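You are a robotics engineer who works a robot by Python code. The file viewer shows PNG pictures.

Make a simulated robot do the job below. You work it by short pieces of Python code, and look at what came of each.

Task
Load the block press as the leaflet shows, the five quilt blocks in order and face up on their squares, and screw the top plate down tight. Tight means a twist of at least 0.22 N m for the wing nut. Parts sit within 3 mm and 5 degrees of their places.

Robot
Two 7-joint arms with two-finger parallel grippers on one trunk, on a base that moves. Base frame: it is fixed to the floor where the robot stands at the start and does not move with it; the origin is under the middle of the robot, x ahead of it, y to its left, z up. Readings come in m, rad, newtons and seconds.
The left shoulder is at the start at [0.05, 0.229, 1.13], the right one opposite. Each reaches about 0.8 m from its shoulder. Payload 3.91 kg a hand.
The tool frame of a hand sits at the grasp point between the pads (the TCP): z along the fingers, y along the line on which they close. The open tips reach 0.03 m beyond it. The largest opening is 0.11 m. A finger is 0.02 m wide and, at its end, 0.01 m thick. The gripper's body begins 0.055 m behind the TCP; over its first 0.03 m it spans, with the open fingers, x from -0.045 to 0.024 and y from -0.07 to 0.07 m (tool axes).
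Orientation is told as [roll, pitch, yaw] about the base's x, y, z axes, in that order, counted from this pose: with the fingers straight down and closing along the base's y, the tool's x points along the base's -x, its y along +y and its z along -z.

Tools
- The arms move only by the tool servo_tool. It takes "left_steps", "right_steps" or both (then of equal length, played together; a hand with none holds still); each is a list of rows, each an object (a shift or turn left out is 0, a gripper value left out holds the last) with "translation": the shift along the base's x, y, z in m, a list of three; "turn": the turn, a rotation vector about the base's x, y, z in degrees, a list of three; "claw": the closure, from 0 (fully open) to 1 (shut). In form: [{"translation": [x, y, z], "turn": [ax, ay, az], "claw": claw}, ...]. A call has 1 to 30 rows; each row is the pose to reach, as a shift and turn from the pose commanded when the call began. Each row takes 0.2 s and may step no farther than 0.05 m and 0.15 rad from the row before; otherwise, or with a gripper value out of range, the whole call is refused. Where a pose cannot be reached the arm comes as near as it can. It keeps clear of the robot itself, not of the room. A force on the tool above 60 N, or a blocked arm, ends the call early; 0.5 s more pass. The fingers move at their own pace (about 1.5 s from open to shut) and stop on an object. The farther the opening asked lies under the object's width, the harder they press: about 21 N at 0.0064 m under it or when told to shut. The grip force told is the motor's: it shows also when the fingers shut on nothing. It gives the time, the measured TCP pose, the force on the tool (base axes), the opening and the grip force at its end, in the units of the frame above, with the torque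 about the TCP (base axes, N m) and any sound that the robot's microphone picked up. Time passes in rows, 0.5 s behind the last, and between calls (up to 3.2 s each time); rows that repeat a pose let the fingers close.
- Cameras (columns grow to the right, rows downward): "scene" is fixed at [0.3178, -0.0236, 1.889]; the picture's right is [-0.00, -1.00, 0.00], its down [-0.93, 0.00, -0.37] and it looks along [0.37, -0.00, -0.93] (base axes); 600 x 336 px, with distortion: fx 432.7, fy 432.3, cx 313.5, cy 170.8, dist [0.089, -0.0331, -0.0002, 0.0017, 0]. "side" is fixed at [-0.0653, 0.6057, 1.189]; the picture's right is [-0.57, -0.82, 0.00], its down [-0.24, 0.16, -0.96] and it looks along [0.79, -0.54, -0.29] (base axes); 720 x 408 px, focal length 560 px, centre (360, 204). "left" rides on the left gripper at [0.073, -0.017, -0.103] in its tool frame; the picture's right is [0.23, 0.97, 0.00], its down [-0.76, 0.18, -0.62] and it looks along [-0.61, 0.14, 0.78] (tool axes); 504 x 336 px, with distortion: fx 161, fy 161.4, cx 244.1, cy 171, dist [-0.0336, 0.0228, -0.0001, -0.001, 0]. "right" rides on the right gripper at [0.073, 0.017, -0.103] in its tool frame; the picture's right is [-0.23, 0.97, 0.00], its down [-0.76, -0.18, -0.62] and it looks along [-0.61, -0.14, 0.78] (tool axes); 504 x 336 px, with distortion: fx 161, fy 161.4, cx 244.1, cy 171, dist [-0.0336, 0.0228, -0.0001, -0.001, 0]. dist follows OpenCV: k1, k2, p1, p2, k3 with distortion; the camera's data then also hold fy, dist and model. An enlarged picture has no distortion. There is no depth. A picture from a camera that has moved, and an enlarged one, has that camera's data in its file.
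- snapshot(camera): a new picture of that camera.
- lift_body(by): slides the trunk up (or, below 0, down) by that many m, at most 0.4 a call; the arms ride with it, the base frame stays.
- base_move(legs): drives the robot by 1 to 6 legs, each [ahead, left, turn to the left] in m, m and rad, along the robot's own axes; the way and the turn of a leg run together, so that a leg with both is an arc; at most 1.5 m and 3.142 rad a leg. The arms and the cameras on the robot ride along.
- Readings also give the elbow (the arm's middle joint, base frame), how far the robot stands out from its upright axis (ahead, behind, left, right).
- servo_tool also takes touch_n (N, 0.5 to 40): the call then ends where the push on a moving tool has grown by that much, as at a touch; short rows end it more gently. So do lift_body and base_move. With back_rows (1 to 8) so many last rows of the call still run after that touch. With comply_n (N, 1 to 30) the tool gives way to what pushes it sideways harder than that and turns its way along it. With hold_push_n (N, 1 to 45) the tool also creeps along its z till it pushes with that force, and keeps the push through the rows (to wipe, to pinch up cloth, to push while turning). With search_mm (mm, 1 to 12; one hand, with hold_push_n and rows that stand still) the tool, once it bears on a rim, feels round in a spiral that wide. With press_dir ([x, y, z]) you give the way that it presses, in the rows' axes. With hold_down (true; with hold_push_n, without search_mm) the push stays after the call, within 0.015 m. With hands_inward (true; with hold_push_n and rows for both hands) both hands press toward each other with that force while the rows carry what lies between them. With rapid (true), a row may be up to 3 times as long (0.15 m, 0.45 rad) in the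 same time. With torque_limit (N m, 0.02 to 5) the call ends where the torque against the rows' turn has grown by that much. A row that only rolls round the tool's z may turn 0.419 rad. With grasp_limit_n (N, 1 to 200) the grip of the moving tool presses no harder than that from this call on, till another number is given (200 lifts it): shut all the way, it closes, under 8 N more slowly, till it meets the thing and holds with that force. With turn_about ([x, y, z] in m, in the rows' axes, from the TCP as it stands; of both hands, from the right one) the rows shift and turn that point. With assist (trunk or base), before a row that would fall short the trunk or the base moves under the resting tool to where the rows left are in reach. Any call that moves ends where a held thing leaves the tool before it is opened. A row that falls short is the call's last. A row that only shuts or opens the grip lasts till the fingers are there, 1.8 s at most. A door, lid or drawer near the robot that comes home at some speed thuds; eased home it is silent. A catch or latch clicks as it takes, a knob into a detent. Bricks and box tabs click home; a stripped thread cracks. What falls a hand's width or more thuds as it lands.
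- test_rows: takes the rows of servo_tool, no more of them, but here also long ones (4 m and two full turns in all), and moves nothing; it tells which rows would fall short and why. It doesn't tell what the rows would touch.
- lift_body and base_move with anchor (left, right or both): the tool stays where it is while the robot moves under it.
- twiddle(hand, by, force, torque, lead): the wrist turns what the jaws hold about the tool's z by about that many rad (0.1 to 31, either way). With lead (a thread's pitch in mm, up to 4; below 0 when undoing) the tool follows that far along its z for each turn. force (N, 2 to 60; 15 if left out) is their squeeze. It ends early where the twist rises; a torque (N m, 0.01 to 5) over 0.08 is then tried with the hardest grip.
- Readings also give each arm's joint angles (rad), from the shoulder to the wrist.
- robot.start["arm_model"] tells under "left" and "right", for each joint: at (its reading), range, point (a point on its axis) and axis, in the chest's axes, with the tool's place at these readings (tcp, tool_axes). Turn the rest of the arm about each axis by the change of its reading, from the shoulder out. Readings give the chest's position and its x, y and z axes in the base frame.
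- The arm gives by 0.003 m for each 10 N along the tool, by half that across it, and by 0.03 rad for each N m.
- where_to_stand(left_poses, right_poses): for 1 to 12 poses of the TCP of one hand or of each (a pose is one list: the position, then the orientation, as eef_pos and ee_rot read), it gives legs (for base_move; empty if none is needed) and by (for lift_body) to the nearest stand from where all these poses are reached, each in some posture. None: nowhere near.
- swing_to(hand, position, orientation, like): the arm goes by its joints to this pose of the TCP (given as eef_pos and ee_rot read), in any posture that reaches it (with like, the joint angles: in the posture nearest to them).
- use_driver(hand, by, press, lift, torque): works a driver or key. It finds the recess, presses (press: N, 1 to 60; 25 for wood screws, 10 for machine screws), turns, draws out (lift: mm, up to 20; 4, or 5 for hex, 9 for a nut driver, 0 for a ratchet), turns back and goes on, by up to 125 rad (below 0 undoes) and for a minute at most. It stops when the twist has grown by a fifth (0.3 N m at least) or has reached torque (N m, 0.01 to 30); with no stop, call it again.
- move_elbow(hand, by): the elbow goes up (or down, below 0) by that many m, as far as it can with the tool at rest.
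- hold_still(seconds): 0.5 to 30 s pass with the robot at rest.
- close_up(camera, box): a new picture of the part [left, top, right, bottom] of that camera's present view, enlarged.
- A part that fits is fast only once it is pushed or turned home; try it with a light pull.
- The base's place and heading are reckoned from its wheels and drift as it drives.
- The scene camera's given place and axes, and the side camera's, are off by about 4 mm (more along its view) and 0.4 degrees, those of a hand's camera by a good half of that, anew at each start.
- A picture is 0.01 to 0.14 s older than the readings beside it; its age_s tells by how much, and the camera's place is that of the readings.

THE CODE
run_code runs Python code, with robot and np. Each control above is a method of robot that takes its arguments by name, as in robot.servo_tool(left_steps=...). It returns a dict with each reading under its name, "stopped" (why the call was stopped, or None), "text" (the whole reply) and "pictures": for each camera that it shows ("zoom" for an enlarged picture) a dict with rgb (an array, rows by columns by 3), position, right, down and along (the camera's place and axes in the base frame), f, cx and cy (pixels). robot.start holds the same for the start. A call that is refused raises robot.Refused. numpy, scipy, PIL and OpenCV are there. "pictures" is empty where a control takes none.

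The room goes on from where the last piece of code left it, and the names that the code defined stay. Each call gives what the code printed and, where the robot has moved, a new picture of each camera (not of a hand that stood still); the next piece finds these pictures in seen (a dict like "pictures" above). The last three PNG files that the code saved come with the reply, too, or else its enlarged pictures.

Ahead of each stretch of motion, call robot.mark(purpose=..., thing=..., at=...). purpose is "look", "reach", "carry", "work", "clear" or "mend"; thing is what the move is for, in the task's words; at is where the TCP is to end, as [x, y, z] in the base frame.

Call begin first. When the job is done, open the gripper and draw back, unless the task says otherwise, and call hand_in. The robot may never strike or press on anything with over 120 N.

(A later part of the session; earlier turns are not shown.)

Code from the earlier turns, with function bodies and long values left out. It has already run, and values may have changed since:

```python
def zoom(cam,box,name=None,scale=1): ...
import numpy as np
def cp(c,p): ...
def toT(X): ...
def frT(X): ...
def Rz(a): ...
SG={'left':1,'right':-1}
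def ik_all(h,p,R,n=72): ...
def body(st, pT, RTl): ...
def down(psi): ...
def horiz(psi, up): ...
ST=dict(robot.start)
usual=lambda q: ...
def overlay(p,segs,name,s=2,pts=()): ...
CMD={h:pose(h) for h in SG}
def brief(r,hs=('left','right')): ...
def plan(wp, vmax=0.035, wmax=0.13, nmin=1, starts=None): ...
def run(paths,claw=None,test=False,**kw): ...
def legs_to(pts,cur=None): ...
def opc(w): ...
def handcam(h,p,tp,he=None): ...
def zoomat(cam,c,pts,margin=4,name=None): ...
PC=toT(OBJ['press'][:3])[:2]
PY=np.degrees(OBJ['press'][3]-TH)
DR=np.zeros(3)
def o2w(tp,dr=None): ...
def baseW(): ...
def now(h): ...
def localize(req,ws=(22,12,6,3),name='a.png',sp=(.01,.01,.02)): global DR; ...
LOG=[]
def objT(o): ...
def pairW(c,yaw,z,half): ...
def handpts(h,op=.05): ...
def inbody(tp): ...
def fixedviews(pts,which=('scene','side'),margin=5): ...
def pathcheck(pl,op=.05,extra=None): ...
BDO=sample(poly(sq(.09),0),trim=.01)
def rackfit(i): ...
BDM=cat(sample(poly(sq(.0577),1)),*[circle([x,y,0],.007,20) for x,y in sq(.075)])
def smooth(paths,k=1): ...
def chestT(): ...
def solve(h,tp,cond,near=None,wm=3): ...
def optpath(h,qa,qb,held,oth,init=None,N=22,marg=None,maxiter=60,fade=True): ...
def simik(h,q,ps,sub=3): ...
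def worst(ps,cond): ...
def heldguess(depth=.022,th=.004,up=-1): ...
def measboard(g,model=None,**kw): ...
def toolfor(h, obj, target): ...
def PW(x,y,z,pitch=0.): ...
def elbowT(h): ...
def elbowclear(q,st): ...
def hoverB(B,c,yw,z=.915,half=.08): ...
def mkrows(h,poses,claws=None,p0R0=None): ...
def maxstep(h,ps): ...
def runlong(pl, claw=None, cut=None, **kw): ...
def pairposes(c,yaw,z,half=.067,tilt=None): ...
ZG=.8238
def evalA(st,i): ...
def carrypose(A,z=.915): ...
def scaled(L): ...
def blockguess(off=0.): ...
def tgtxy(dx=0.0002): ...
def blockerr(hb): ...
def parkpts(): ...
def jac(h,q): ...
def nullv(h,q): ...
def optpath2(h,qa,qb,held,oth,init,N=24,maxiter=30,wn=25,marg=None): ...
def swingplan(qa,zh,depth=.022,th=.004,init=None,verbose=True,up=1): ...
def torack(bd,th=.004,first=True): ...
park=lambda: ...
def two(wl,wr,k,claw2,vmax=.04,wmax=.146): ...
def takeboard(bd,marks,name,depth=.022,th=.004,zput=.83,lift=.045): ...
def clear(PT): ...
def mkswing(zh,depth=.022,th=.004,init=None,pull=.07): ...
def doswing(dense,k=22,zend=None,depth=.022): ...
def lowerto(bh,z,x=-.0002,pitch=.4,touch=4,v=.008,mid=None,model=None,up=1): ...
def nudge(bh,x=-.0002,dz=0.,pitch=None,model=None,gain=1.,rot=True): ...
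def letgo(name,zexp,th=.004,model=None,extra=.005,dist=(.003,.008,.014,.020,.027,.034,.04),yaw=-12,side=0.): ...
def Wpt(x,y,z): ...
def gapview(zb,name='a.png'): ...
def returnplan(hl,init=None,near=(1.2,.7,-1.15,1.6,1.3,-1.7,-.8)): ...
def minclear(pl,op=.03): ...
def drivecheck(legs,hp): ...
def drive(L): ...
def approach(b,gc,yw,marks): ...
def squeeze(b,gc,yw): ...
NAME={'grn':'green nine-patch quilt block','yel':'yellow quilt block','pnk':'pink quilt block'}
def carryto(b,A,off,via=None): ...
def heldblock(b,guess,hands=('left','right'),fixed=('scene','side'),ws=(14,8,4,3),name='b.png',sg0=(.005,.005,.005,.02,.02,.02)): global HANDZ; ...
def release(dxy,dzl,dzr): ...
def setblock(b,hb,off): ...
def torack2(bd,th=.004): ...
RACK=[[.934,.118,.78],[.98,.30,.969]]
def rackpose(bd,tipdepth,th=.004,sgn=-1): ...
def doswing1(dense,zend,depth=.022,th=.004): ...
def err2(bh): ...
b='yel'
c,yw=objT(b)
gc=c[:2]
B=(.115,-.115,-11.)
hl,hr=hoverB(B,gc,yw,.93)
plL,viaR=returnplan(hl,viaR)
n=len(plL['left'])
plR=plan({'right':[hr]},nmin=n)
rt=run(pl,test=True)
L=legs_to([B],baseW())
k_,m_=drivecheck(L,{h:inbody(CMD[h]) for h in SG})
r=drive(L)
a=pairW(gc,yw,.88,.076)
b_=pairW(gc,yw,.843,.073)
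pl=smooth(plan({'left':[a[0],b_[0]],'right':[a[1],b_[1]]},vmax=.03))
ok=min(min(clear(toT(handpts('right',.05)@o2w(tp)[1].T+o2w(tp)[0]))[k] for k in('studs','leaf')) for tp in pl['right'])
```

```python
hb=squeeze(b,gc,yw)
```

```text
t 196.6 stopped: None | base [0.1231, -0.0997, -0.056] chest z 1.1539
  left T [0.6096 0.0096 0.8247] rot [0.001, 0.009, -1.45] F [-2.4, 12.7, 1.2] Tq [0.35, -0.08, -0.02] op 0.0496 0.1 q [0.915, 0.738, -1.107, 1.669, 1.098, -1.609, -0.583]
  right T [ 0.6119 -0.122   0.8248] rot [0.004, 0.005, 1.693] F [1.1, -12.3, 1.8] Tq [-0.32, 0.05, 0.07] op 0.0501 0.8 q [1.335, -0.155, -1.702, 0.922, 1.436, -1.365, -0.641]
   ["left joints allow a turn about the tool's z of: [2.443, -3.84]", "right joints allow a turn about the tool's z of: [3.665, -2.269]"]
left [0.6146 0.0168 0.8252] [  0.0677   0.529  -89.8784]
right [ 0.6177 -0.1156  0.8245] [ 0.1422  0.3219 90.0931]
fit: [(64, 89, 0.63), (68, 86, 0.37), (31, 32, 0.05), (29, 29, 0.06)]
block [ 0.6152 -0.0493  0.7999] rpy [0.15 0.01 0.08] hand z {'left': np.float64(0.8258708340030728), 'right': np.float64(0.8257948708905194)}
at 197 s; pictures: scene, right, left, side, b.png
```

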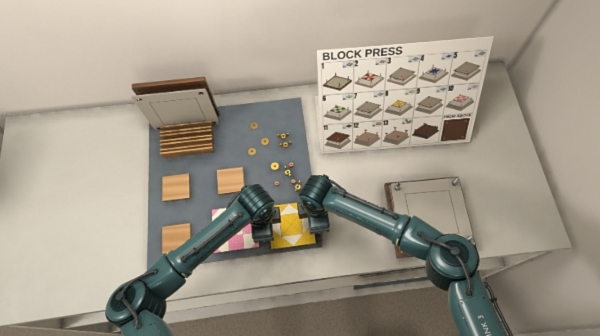

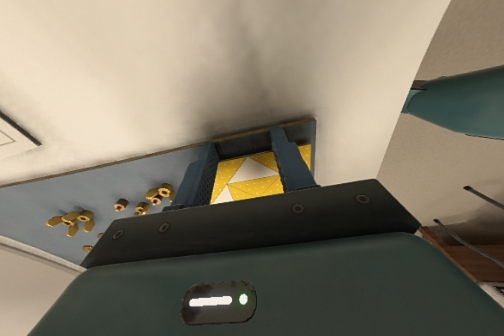

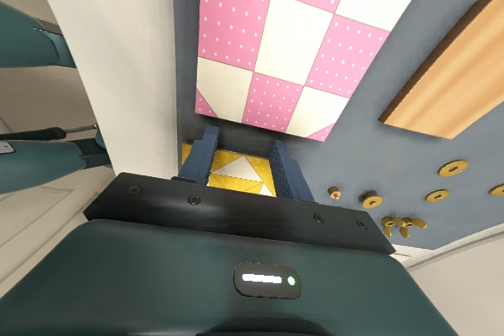

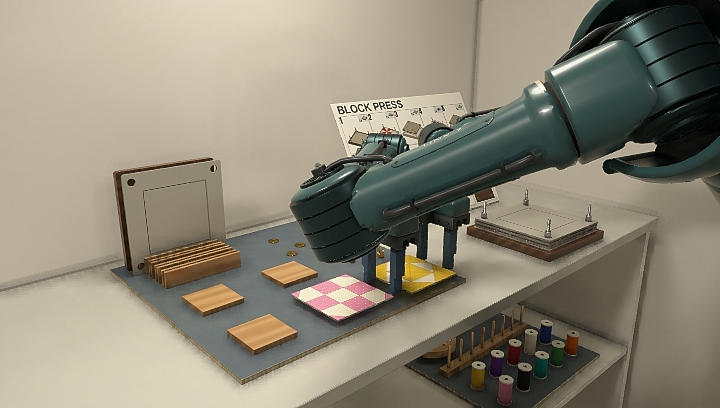

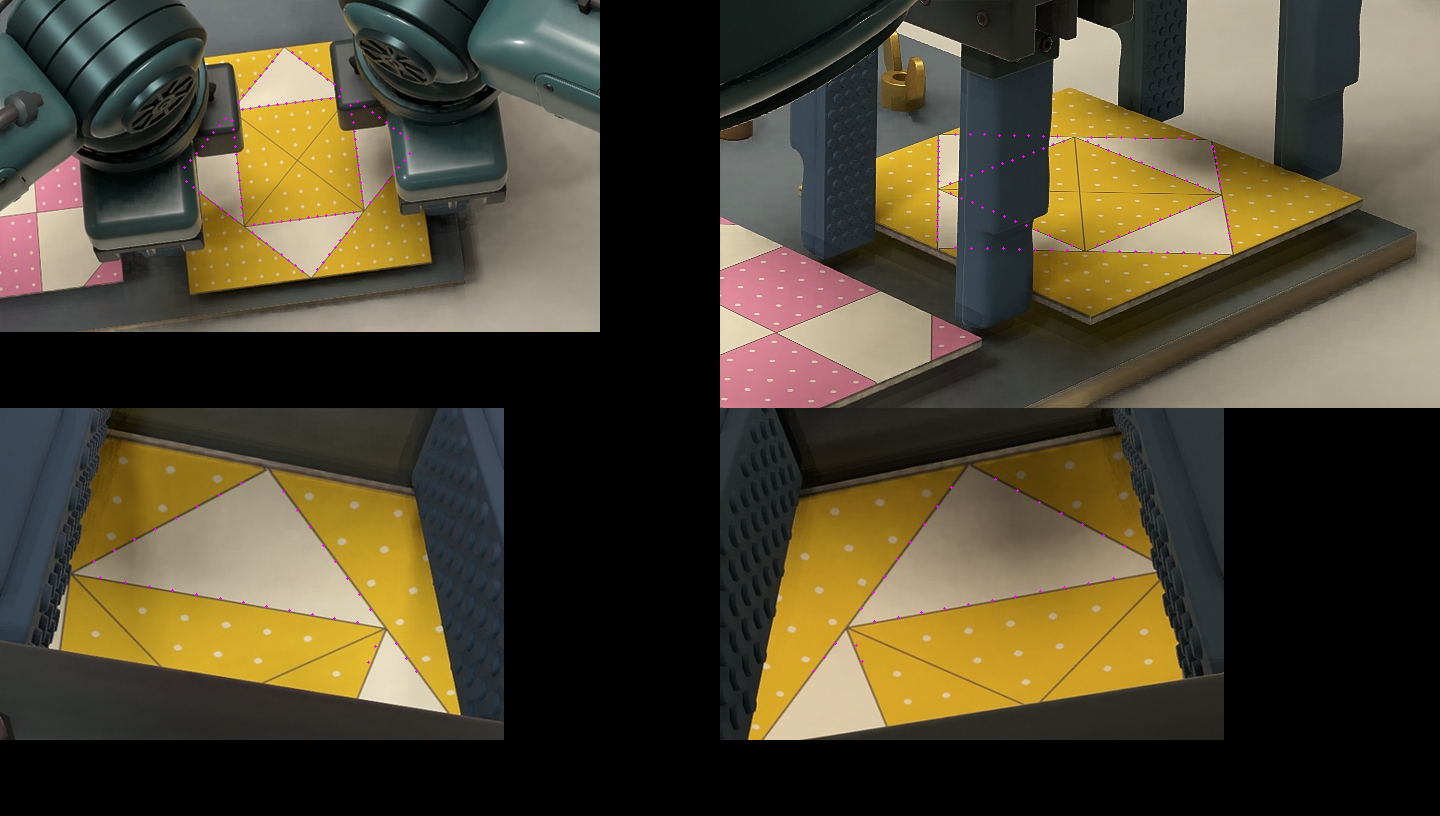

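```python
a_=Rz(np.radians(PY))[:2,0]
def evalB(st,urack,zput,zr=1.03):
    def bb(h,pT,Rl,cond=usual):
        Q=ik_all(h,*body(st,pT,Rl),48);Q=Q[[cond(q) for q in Q]] if len(Q) else Q
        return None if not len(Q) else Q[Q[:,7].argmax()].round(2)
    return dict(blkR=bb('right',[*(PC-.067*a_),.852],down(PY)),blkL=bb('left',[*(PC+.067*a_),.852],down(PY+180)),rack=bb('left',[urack,.21,zr],down(-90)),rack2=bb('left',[urack,.21,.976],down(-90)),put=bb('left',[*(PC-.098*a_),zput],horiz(PY,1)))
for st in [(.158,-.105,-54,1.16),(.165,-.08,-54,1.16),(.165,-.06,-54,1.16),(.17,-.05,-56,1.16),(.17,-.08,-50,1.16),(.17,-.1,-48,1.16),(.16,-.1,-45,1.16)]:
    o=evalB(st,.941,.838);kx=.205-.68*(st[3]-1.13);Bm=Rz(np.radians(st[2]))
    print(st,'knee',round(.485-st[0]-max((Bm@[kx,y,0])[0] for y in(.195,-.195)),3))
    for k,v in o.items(): print('   ',k,v)
```

```text
(0.158, -0.105, -54, 1.16) knee 0.061
    blkR [ 1.27 -0.19 -1.54  1.02  1.28 -1.49  0.31  0.21]
    blkL [ 1.43  0.64 -1.73  1.32  1.52 -1.31 -1.54  0.7 ]
    rack None
    rack2 [ 1.06  1.35 -0.03  0.27  0.53 -1.7  -1.87  0.24]
    put [ 0.19 -0.15 -0.83  1.31 -1.52 -1.74  0.02  0.26]
(0.165, -0.08, -54, 1.16) knee 0.054
    blkR [ 1.29 -0.14 -1.56  1.02  1.31 -1.47  0.27  0.26]
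    blkL [ 1.5   0.54 -1.86  1.22  1.63 -1.25 -1.55  0.71]
    rack [-0.28  1.86 -0.41  0.56  2.31 -1.48 -1.7   0.52]
    rack2 [-0.2   1.72 -0.26  0.6   2.04 -1.44 -1.63  0.57]
    put [ 0.31 -0.17 -0.91  1.19 -1.42 -1.81  0.06  0.2 ]
(0.165, -0.06, -54, 1.16) knee 0.054
    blkR [ 1.3  -0.13 -1.56  0.97  1.32 -1.46  0.21  0.27]
    blkL [ 1.49  0.47 -1.83  1.11  1.64 -1.27 -1.59  0.73]
    rack [-0.22  1.87 -0.39  0.64  2.24 -1.47 -1.62  0.54]
    rack2 [-0.26  1.8  -0.38  0.68  2.22 -1.37 -1.6   0.64]
    put [ 0.35 -0.23 -0.88  1.08 -1.42 -1.79  0.09  0.17]
(0.17, -0.05, -56, 1.16) knee 0.05
    blkR [ 1.3  -0.16 -1.55  0.93  1.32 -1.46  0.16  0.24]
    blkL [ 1.49  0.49 -1.85  1.13  1.64 -1.26 -1.57  0.72]
    rack [ 0.04  1.89 -0.63  0.74  2.22 -1.44 -1.57  0.56]
    rack2 [ 0.07  1.81 -0.7   0.78  2.2  -1.34 -1.56  0.66]
    put [ 0.37 -0.23 -0.87  1.06 -1.4  -1.81  0.1   0.17]
(0.17, -0.08, -50, 1.16) knee 0.047
    blkR [ 1.32 -0.02 -1.6   1.16  1.35 -1.45  0.35  0.39]
    blkL [ 1.47  0.42 -1.8   1.14  1.6  -1.29 -1.59  0.72]
    rack [-0.49  1.91 -0.21  0.6   2.34 -1.46 -1.66  0.52]
    rack2 [-0.59  1.81 -0.02  0.64  2.19 -1.39 -1.62  0.56]
    put [ 0.36 -0.21 -1.01  1.11 -1.35 -1.83  0.09  0.17]
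(0.17, -0.1, -48, 1.16) knee 0.047
    blkR [ 1.32  0.01 -1.61  1.23  1.35 -1.45  0.44  0.42]
    blkL [ 1.47  0.44 -1.8   1.19  1.58 -1.29 -1.58  0.72]
    rack [-0.72  1.93 -0.03  0.47  2.39 -1.5  -1.74  0.43]
    rack2 [ 1.89  1.41 -2.03  0.52  1.72 -1.54 -1.64  0.47]
    put [ 0.32 -0.18 -1.04  1.19 -1.37 -1.83  0.07  0.18]
(0.16, -0.1, -45, 1.16) knee 0.057
    blkR [ 1.33  0.06 -1.62  1.24  1.37 -1.44  0.46  0.46]
    blkL [ 1.45  0.34 -1.77  1.07  1.58 -1.31 -1.65  0.7 ]
    rack None
    rack2 None
    put [ 0.33 -0.22 -1.03  1.14 -1.38 -1.77  0.08  0.19]
at 197 s; pictures: none, as the robot has not moved
```

```python
A=(.167,-.072,-54,1.16);off=0.
hb=carryto(b,A,off)
```

```text
[ 0.0403 -0.0073  0.0932] -48.25268265715201
test: every row is in reach
t 201.6 stopped: None | base [0.1231, -0.0997, -0.056] chest z 1.1539
  left T [ 0.6938 -0.0212  0.9173] rot [0.001, 0.008, -2.283] F [9.4, 9.6, 0.0] Tq [0.19, -0.28, 0.09] op 0.0496 0.1 q [1.222, 0.555, -1.134, 1.325, 1.213, -1.728, -1.553]
  right T [ 0.5955 -0.1118  0.9166] rot [0.002, 0.004, 0.859] F [-10.1, -9.2, 0.1] Tq [-0.25, 0.23, 0.1] op 0.0502 0.4 q [1.449, -0.108, -1.557, 1.112, 1.452, -1.546, 0.309]
   ["left joints allow a turn about the tool's z of: [1.396, -4.712]", "right joints allow a turn about the tool's z of: [2.618, -3.316]"]
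{'rack': 0.172, 'leaf': 0.095, 'table': 0.084, 'studs': 0.031, 'wall': 0.218}
knee clearance 0.049
t 204.1 stopped: None | base [0.1718, -0.0473, -0.806] chest z 1.1536
  left T [ 0.6575 -0.4004  0.9168] rot [-0.002, 0.006, -3.033] F [13.7, 1.2, 0.3] Tq [-0.02, -0.3, 0.09] op 0.0496 0.1 q [1.222, 0.553, -1.134, 1.326, 1.213, -1.73, -1.552]
  right T [ 0.5246 -0.4009  0.9168] rot [0.0, 0.004, 0.109] F [-14.5, 0.1, -0.5] Tq [0.03, 0.32, 0.1] op 0.0502 0.9 q [1.449, -0.108, -1.557, 1.114, 1.452, -1.546, 0.309]
[  0.1694  -0.0697 -53.0431]
fit: [(105, 112, 0.12), (103, 133, 0.26)]
drift step mm/mrad [ -0.    1.1 -14.3] hand [array([-0.2, -0.3,  0.7, -0.4, -0.2, -0.2]), array([ 0.2,  0.3, -0.4, -0.1,  0.3,  0.3])] base [  0.1696  -0.0686 -53.863 ]
fit: [(46, 80, 0.63), (91, 94, 0.28), (31, 32, 0.06), (29, 30, 0.07)]
block [ 0.5972 -0.3983  0.8927] rpy [  1.45   0.25 -91.4 ] hand z {'left': np.float64(0.9198602359030777), 'right': np.float64(0.9173118578747212)}
[ 0.5973 -0.3986  0.8933]
block in press axes [0.0028 0.0095 0.8927] yaw 0.67
at 204 s; pictures: scene, right, left, side, a.png, b.png
```

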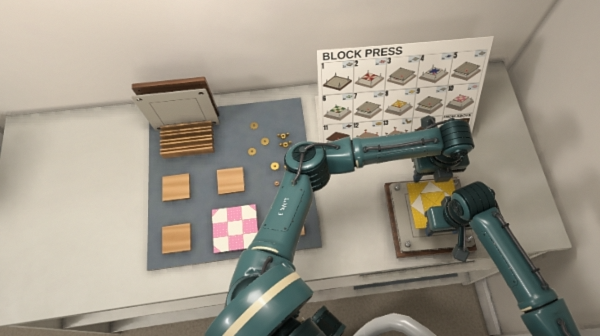

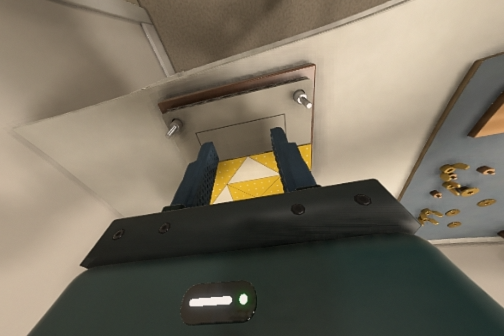

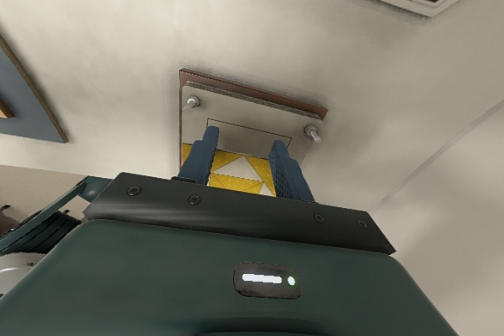

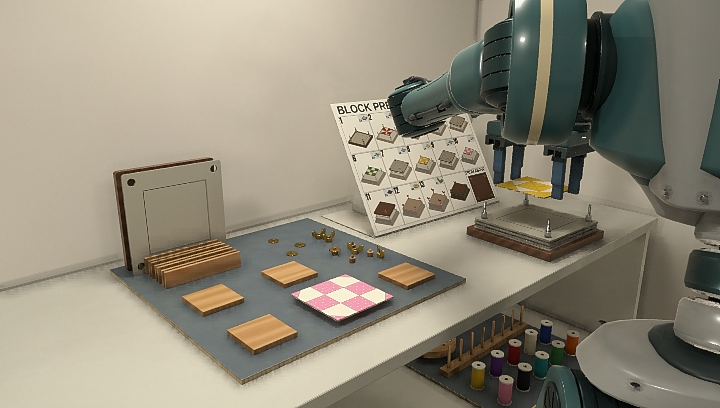

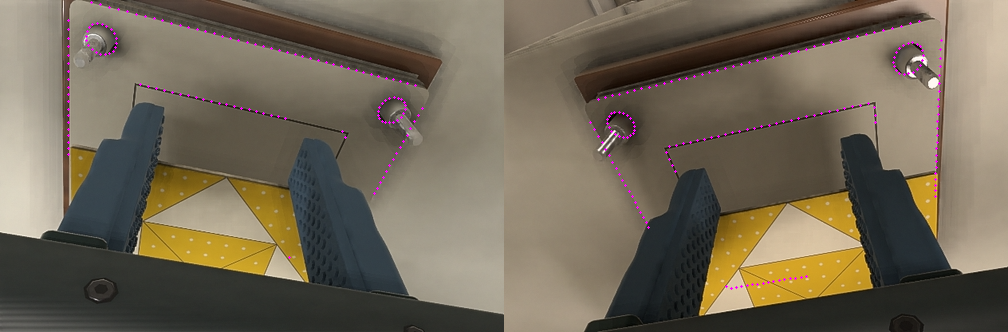

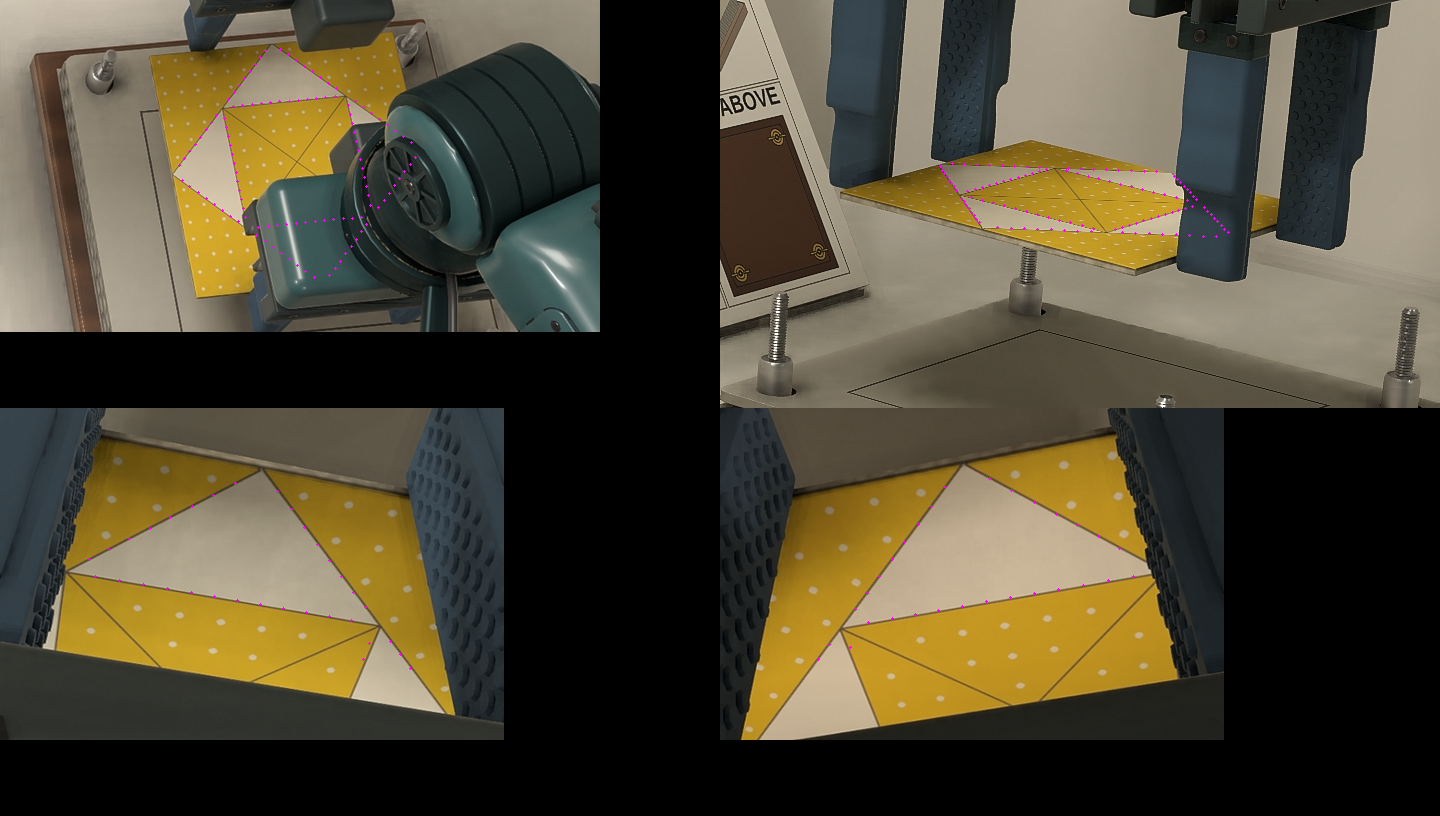

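```python
hb=setblock(b,hb,off)
```

```text
test: every row is in reach
t 206.8 stopped: None | base [0.1719, -0.0473, -0.806] chest z 1.1536
  left T [ 0.655  -0.4116  0.8562] rot [0.0, 0.008, -3.047] F [13.0, 0.3, -0.1] Tq [-0.02, -0.36, 0.07] op 0.0496 0.1 q [1.14, 0.501, -1.171, 1.23, 1.148, -1.607, -1.595]
  right T [ 0.5217 -0.409   0.8536] rot [0.001, 0.004, 0.093] F [-13.7, 0.0, -0.8] Tq [0.02, 0.34, 0.13] op 0.0502 0.3 q [1.342, -0.108, -1.606, 1.052, 1.377, -1.454, 0.278]
   ["left joints allow a turn about the tool's z of: [1.396, -5.411]", "right joints allow a turn about the tool's z of: [2.793, -3.142]"]
fit: [(51, 73, 0.46), (90, 91, 0.39), (31, 31, 0.06), (29, 29, 0.05)]
block [ 0.5942 -0.4082  0.8306] rpy [  1.42   0.18 -92.16] hand z {'left': np.float64(0.8578422421097992), 'right': np.float64(0.8553294519911421)}
block in press axes [ 0.0001 -0.0004  0.8306] yaw -0.09
t 208.8 stopped: None | base [0.1719, -0.0473, -0.806] chest z 1.1536
  left T [ 0.6559 -0.4122  0.8496] rot [0.0, -0.014, -3.057] F [-2.7, 0.7, 2.6] Tq [-0.02, 0.05, -0.02] op 0.049 0.0 q [1.134, 0.492, -1.168, 1.19, 1.162, -1.593, -1.637]
  right T [ 0.5153 -0.4099  0.8523] rot [-0.002, -0.017, 0.09] F [0.2, 1.2, 0.7] Tq [0.03, 0.0, -0.04] op 0.05 0.2 q [1.335, -0.068, -1.606, 1.121, 1.358, -1.436, 0.312]
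   ["left joints allow a turn about the tool's z of: [1.396, -5.411]", "right joints allow a turn about the tool's z of: [2.793, -3.316]"]
fit: [(51, 82, 0.41), (95, 102, 0.39), (31, 31, 0.1), (29, 29, 0.07)]
block [ 0.5942 -0.4088  0.8232] rpy [ 0.16  0.14 -2.5 ] hand z {'left': np.float64(0.8516313307804532), 'right': np.float64(0.853351611491238)}
block in press axes [ 0.0002 -0.0011  0.8232] yaw -0.42
left (array([0.068 , 0.    , 0.8496]), array([  0.    ,  -0.8021, 179.2383]))
right (array([-0.0726, -0.003 ,  0.8523]), array([-0.1146, -0.974 , -0.4519]))
at 209 s; pictures: scene, right, left, side, b.png
```

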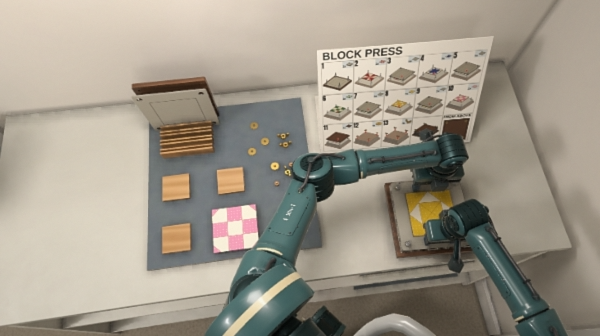

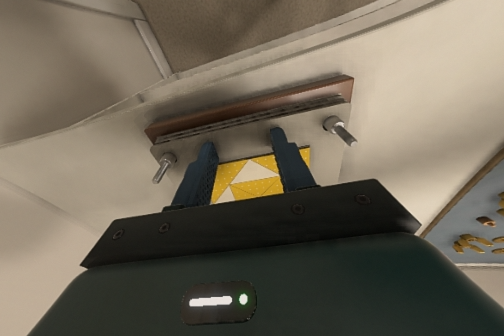

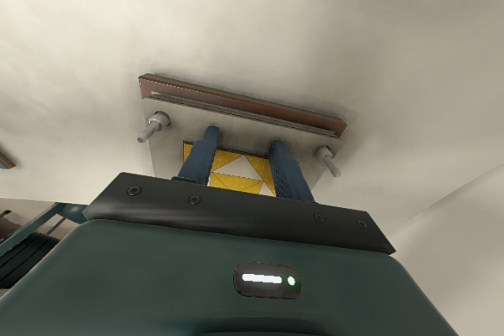

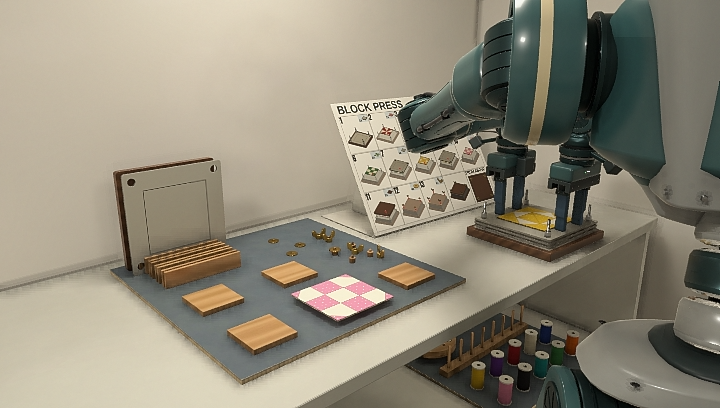

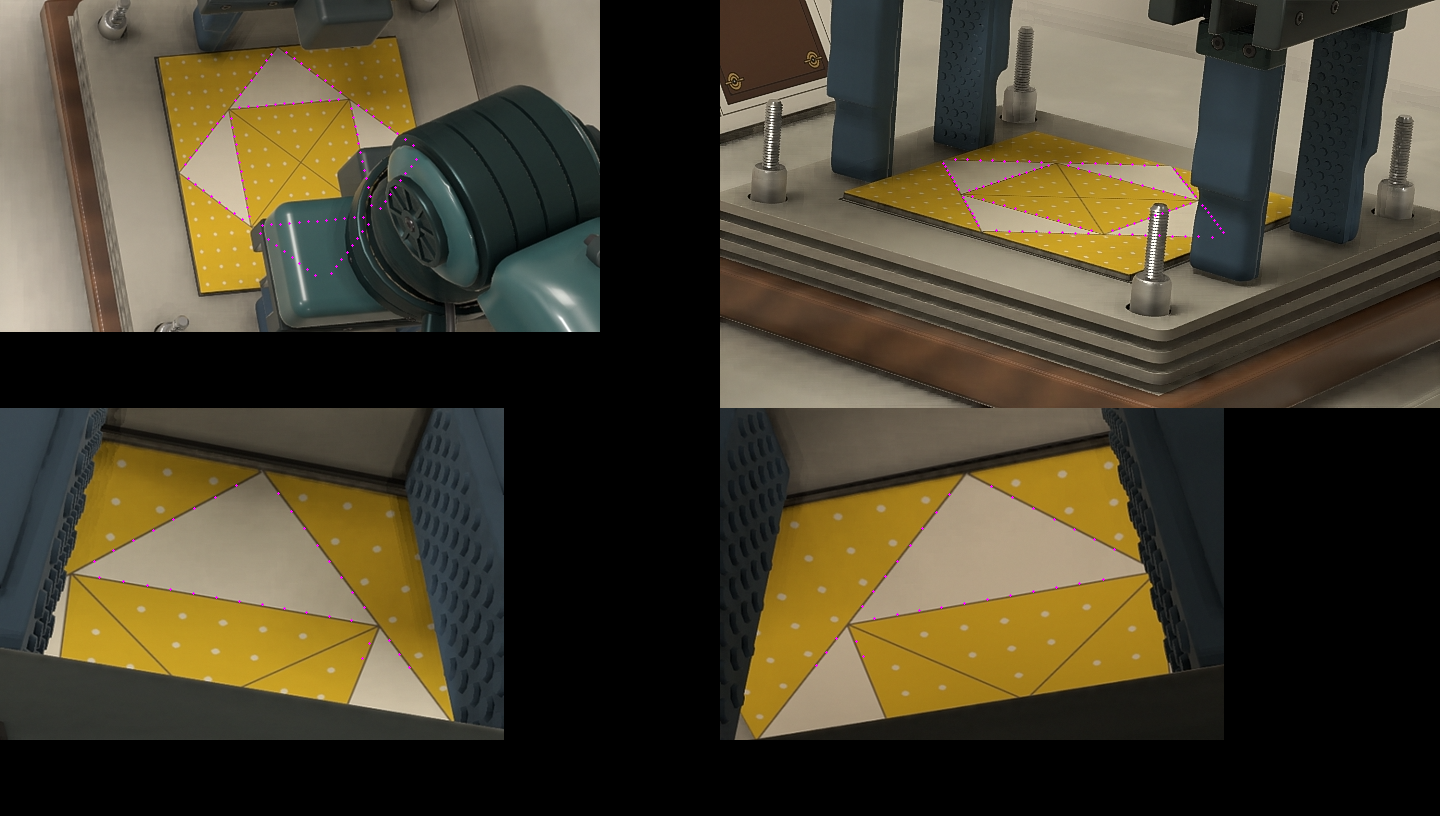

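```python
RES=globals().get('RES',{});RES['yel']=hb
bd=rackfit(3);print(RACK)
pl=torack2(bd);print(len(pl['left']));pathcheck(pl,op=.03)
rt=run(pl,test=True)
Qs=simik('left',ST['left_joint angles'],pl['left'],2);print(Qs[-1].round(2))
g=rackpose(bd,.022);rt=run({'left':pl['left'][1::2]+[pl['left'][-1],g]},test=True)
```

```text
fit: [(258, 342, 0.39), (192, 340, 0.82)]
board [0.9386 0.2093 0.8777] [-0.008  -0.0051  0.0144]
[[0.934, 0.118, 0.78], [0.98, 0.3, 0.969]]
25
left {'rack': 0.021, 'leaf': 0.098, 'table': 0.049, 'studs': 0.026, 'wall': 0.034}
right {'rack': 0.584, 'leaf': 0.273, 'table': 0.051, 'studs': 0.04, 'wall': 0.206}
test: every row is in reach
[ 0.92  1.59 -0.65  0.67  1.37 -1.74 -1.56]
test: every row is in reach
at 209 s; pictures: scene, side
```

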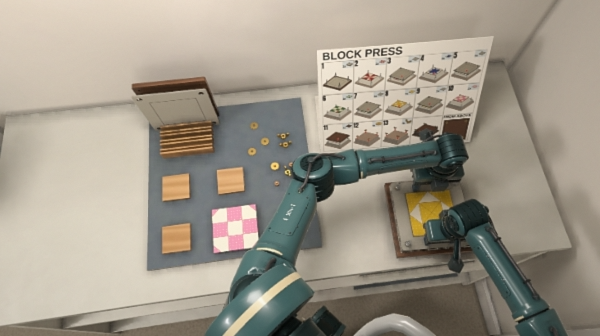

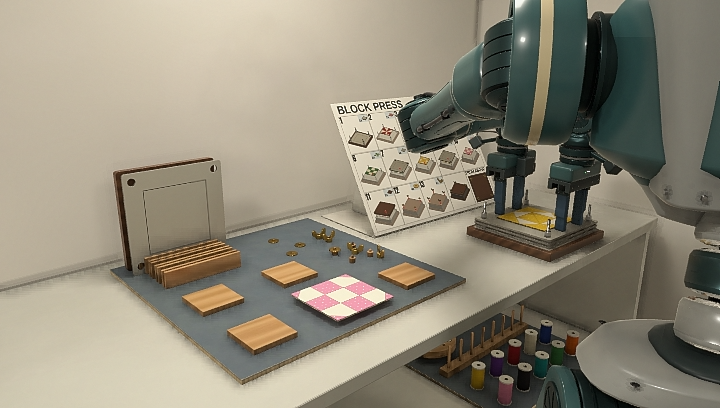

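```python
n=len(pl['left'])
robot.mark(purpose='reach',thing='fourth board',at=list(map(float,g[0])))
r=run(pl,claw={'left':[opc(.05)]*9+[opc(.016)]*(n-9)});brief(r);assert not r['stopped']
old=dict(CMD);DRo=DR.copy()
LOG.append(localize({'left':[['pnk']]},ws=(14,8,4,3),sp=(.002,.002,.004)))
print(toT(o2w(CMD['left'])[0]),toT(o2w(rackpose(bd,-.022))[0]))
p,tp=now('left');cam=handcam('left',p,o2w(CMD['left']))
pts=[bd[0]+bd[1]@[x,.09,z] for x in(-.09,.09) for z in(0,-.04)]
z=zoomat('left',cam,pts,10);c=handcam('left',z,o2w(CMD['left']))
segs=[[bd[0]+bd[1]@[-.09,.09,zz],bd[0]+bd[1]@[.09,.09,zz]] for zz in(0,-.004)]
overlay(z,segs,'b.png',3) if False else None
```

```text
t 214.2 stopped: None | base [0.1719, -0.0473, -0.806] chest z 1.1506
  left T [0.938  0.2073 1.0183] rot [-0.001, -0.006, -1.43] F [-0.2, -0.4, 1.7] Tq [0.03, 0.01, -0.02] op 0.0163 0.0 q [0.934, 1.55, -0.569, 0.628, 1.269, -1.773, -1.587]
  right T [ 0.2265 -0.4938  1.0201] rot [0.001, 0.002, 0.762] F [-0.8, -0.4, -0.2] Tq [0.02, -0.02, -0.03] op 0.05 0.1 q [1.566, 0.93, -1.361, 2.126, 1.677, -1.751, -0.361]
   ["left joints allow a turn about the tool's z of: [1.396, -4.538]", "right joints allow a turn about the tool's z of: [3.316, -2.618]"]
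fit: [(76, 90, 0.42)]
drift step mm/mrad [-2.2 -2.1  1.4] hand [array([-0.1, -0.1, -0.7,  0.5, -1.6,  0.4])] base [  0.1672  -0.0703 -53.7821]
[0.9408 0.2086 1.0179] [0.9406 0.2093 1.0197]
at 214 s; pictures: scene, right, left, side, a.png
```

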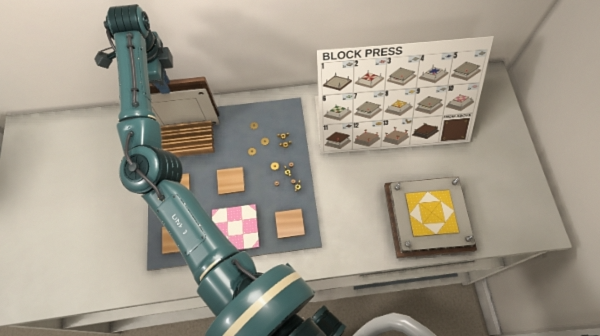

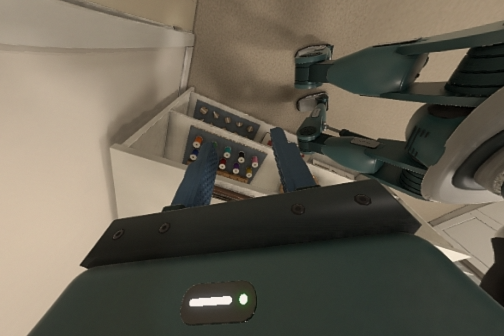

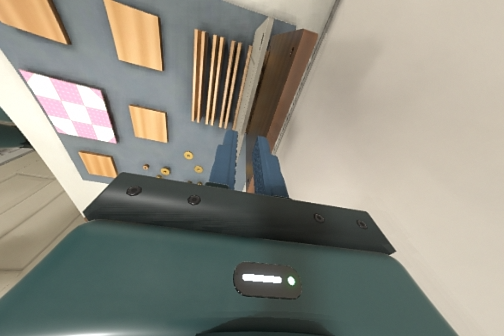

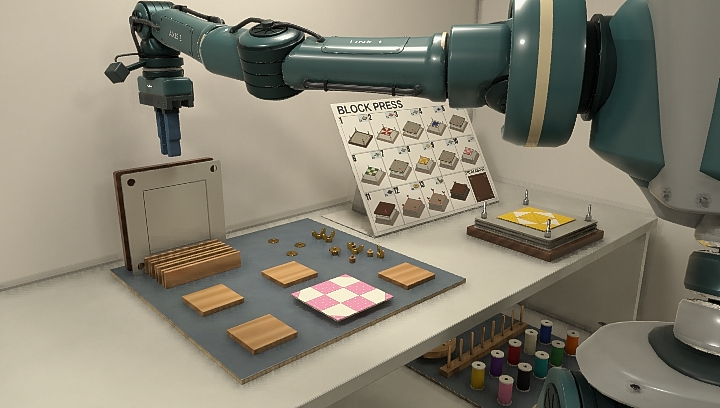

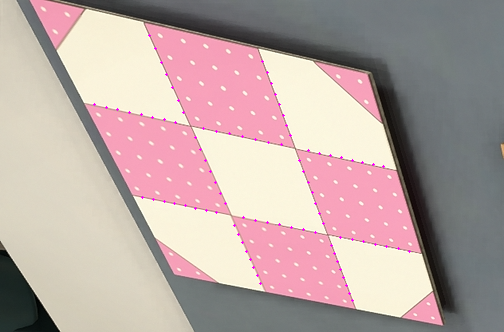

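```python
def ov(z,c,segs,name,s=3,gam=.7):
    z2=dict(c);z2['rgb']=np.clip(255*(z['rgb']/255.)**gam,0,255).astype(np.uint8);return overlay(z2,segs,name,s)
p,tp=now('left');cam=handcam('left',p,o2w(CMD['left']))
pts=[frT([u,v,zz]) for u in(.93,1.07) for v in(.12,.33) for zz in(.78,.968)]
z=zoomat('left',cam,pts,5);c=handcam('left',z,o2w(CMD['left']))
segs=[[bd[0]+bd[1]@[-.09,.09,zz],bd[0]+bd[1]@[.09,.09,zz]] for zz in(0,-.004)]
segs+=[[frT([u,.119,.968]),frT([u,.299,.968])] for u in(.965,.977)]
segs+=[[frT([u,.1,.78]),frT([u,.4,.78])] for u in(1.045,1.07)]
ov(z,c,segs,'a.png');WV=(z,c)
for p_,c_ in fixedviews([frT([u,v,zz]) for u in(1.0,1.08) for v in(.3,.6) for zz in(.76,.8)]):
    ov(p_,c_,[[frT([u,.3,.78]),frT([u,.45,.78])] for u in(1.045,1.07)],'b.png' if p_['rgb'].shape[1]==600 else 'c.png',2)
```

```text
at 214 s; pictures: a.png, b.png, c.png
```

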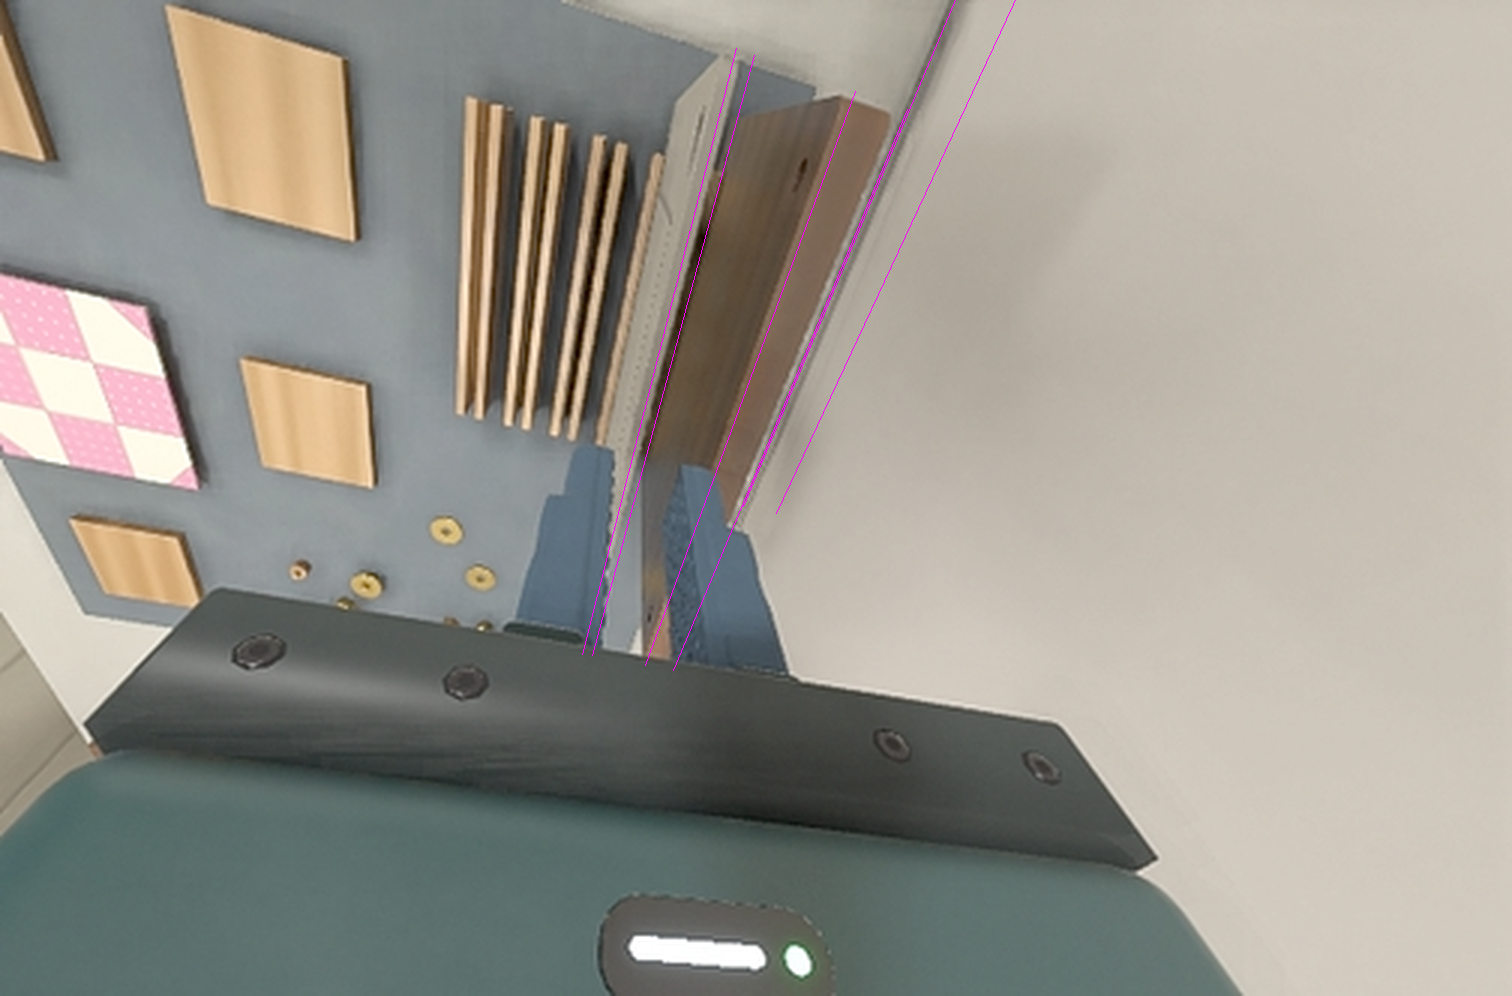

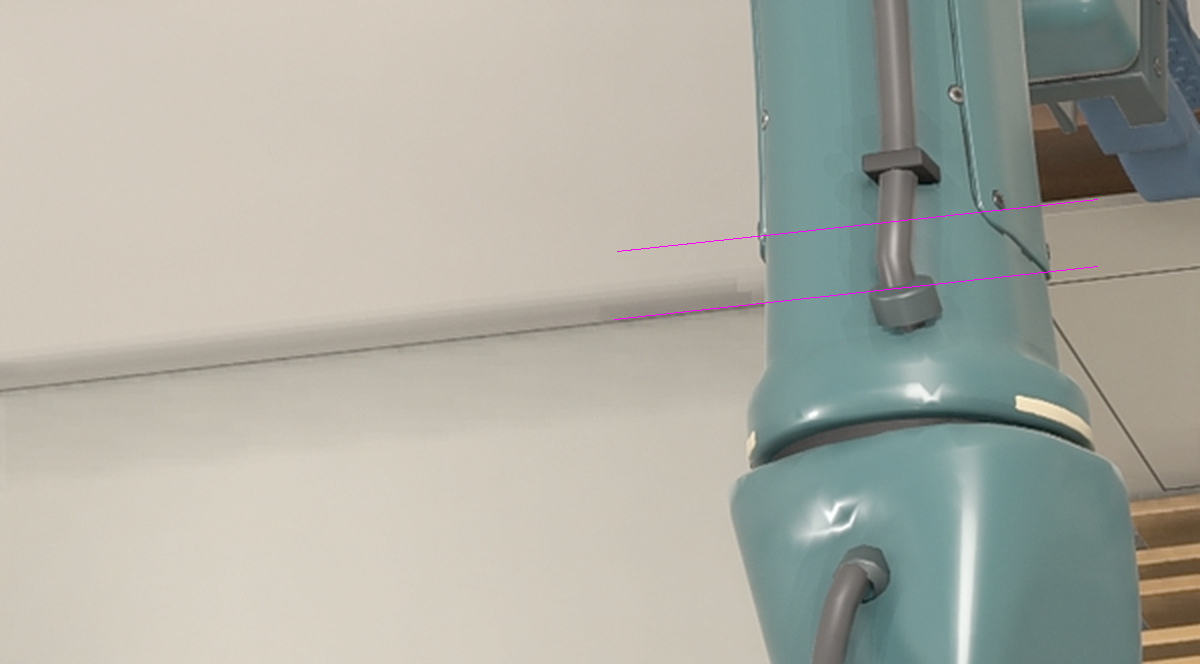

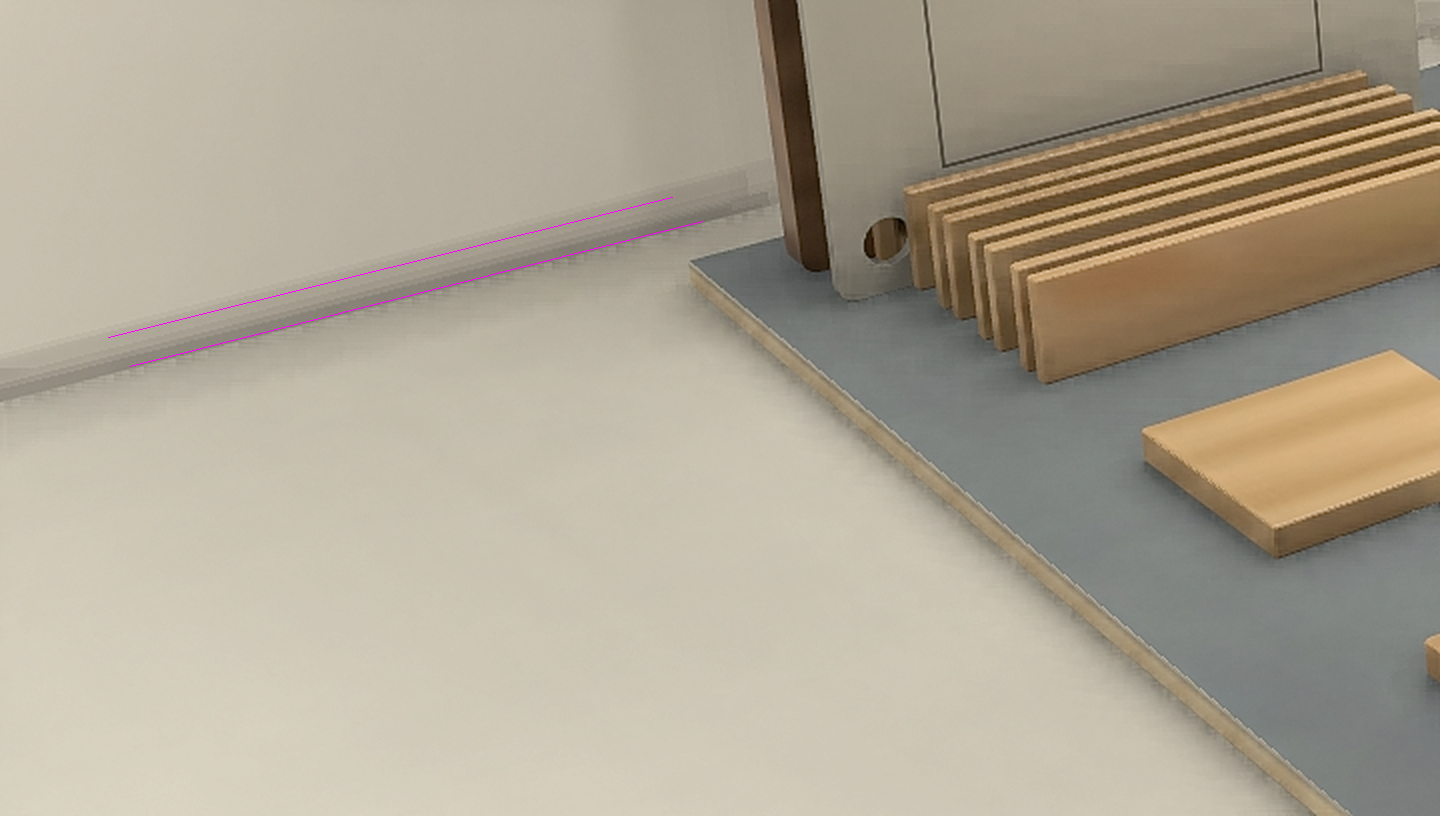

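```python
print(len(BDM[0]),len(BDO[0]),np.unique(BDM[2]),np.unique(BDO[2]))
# room corner
ps=[]
for cn,box in(('scene',[480,0,600,67]),('side',[420,0,540,68])):
    z=zoom(cn,box);c=cp(cn,z);ps.append((z,c));ov(z,c,[[frT([u,-.775,.78]),frT([u,-.775,1.6])] for u in(1.045,1.075,1.105)],'b.png' if cn=='scene' else 'c.png',2,1)
```

```text
192 164 [0 1] [0]
at 214 s; pictures: b.png, c.png
```

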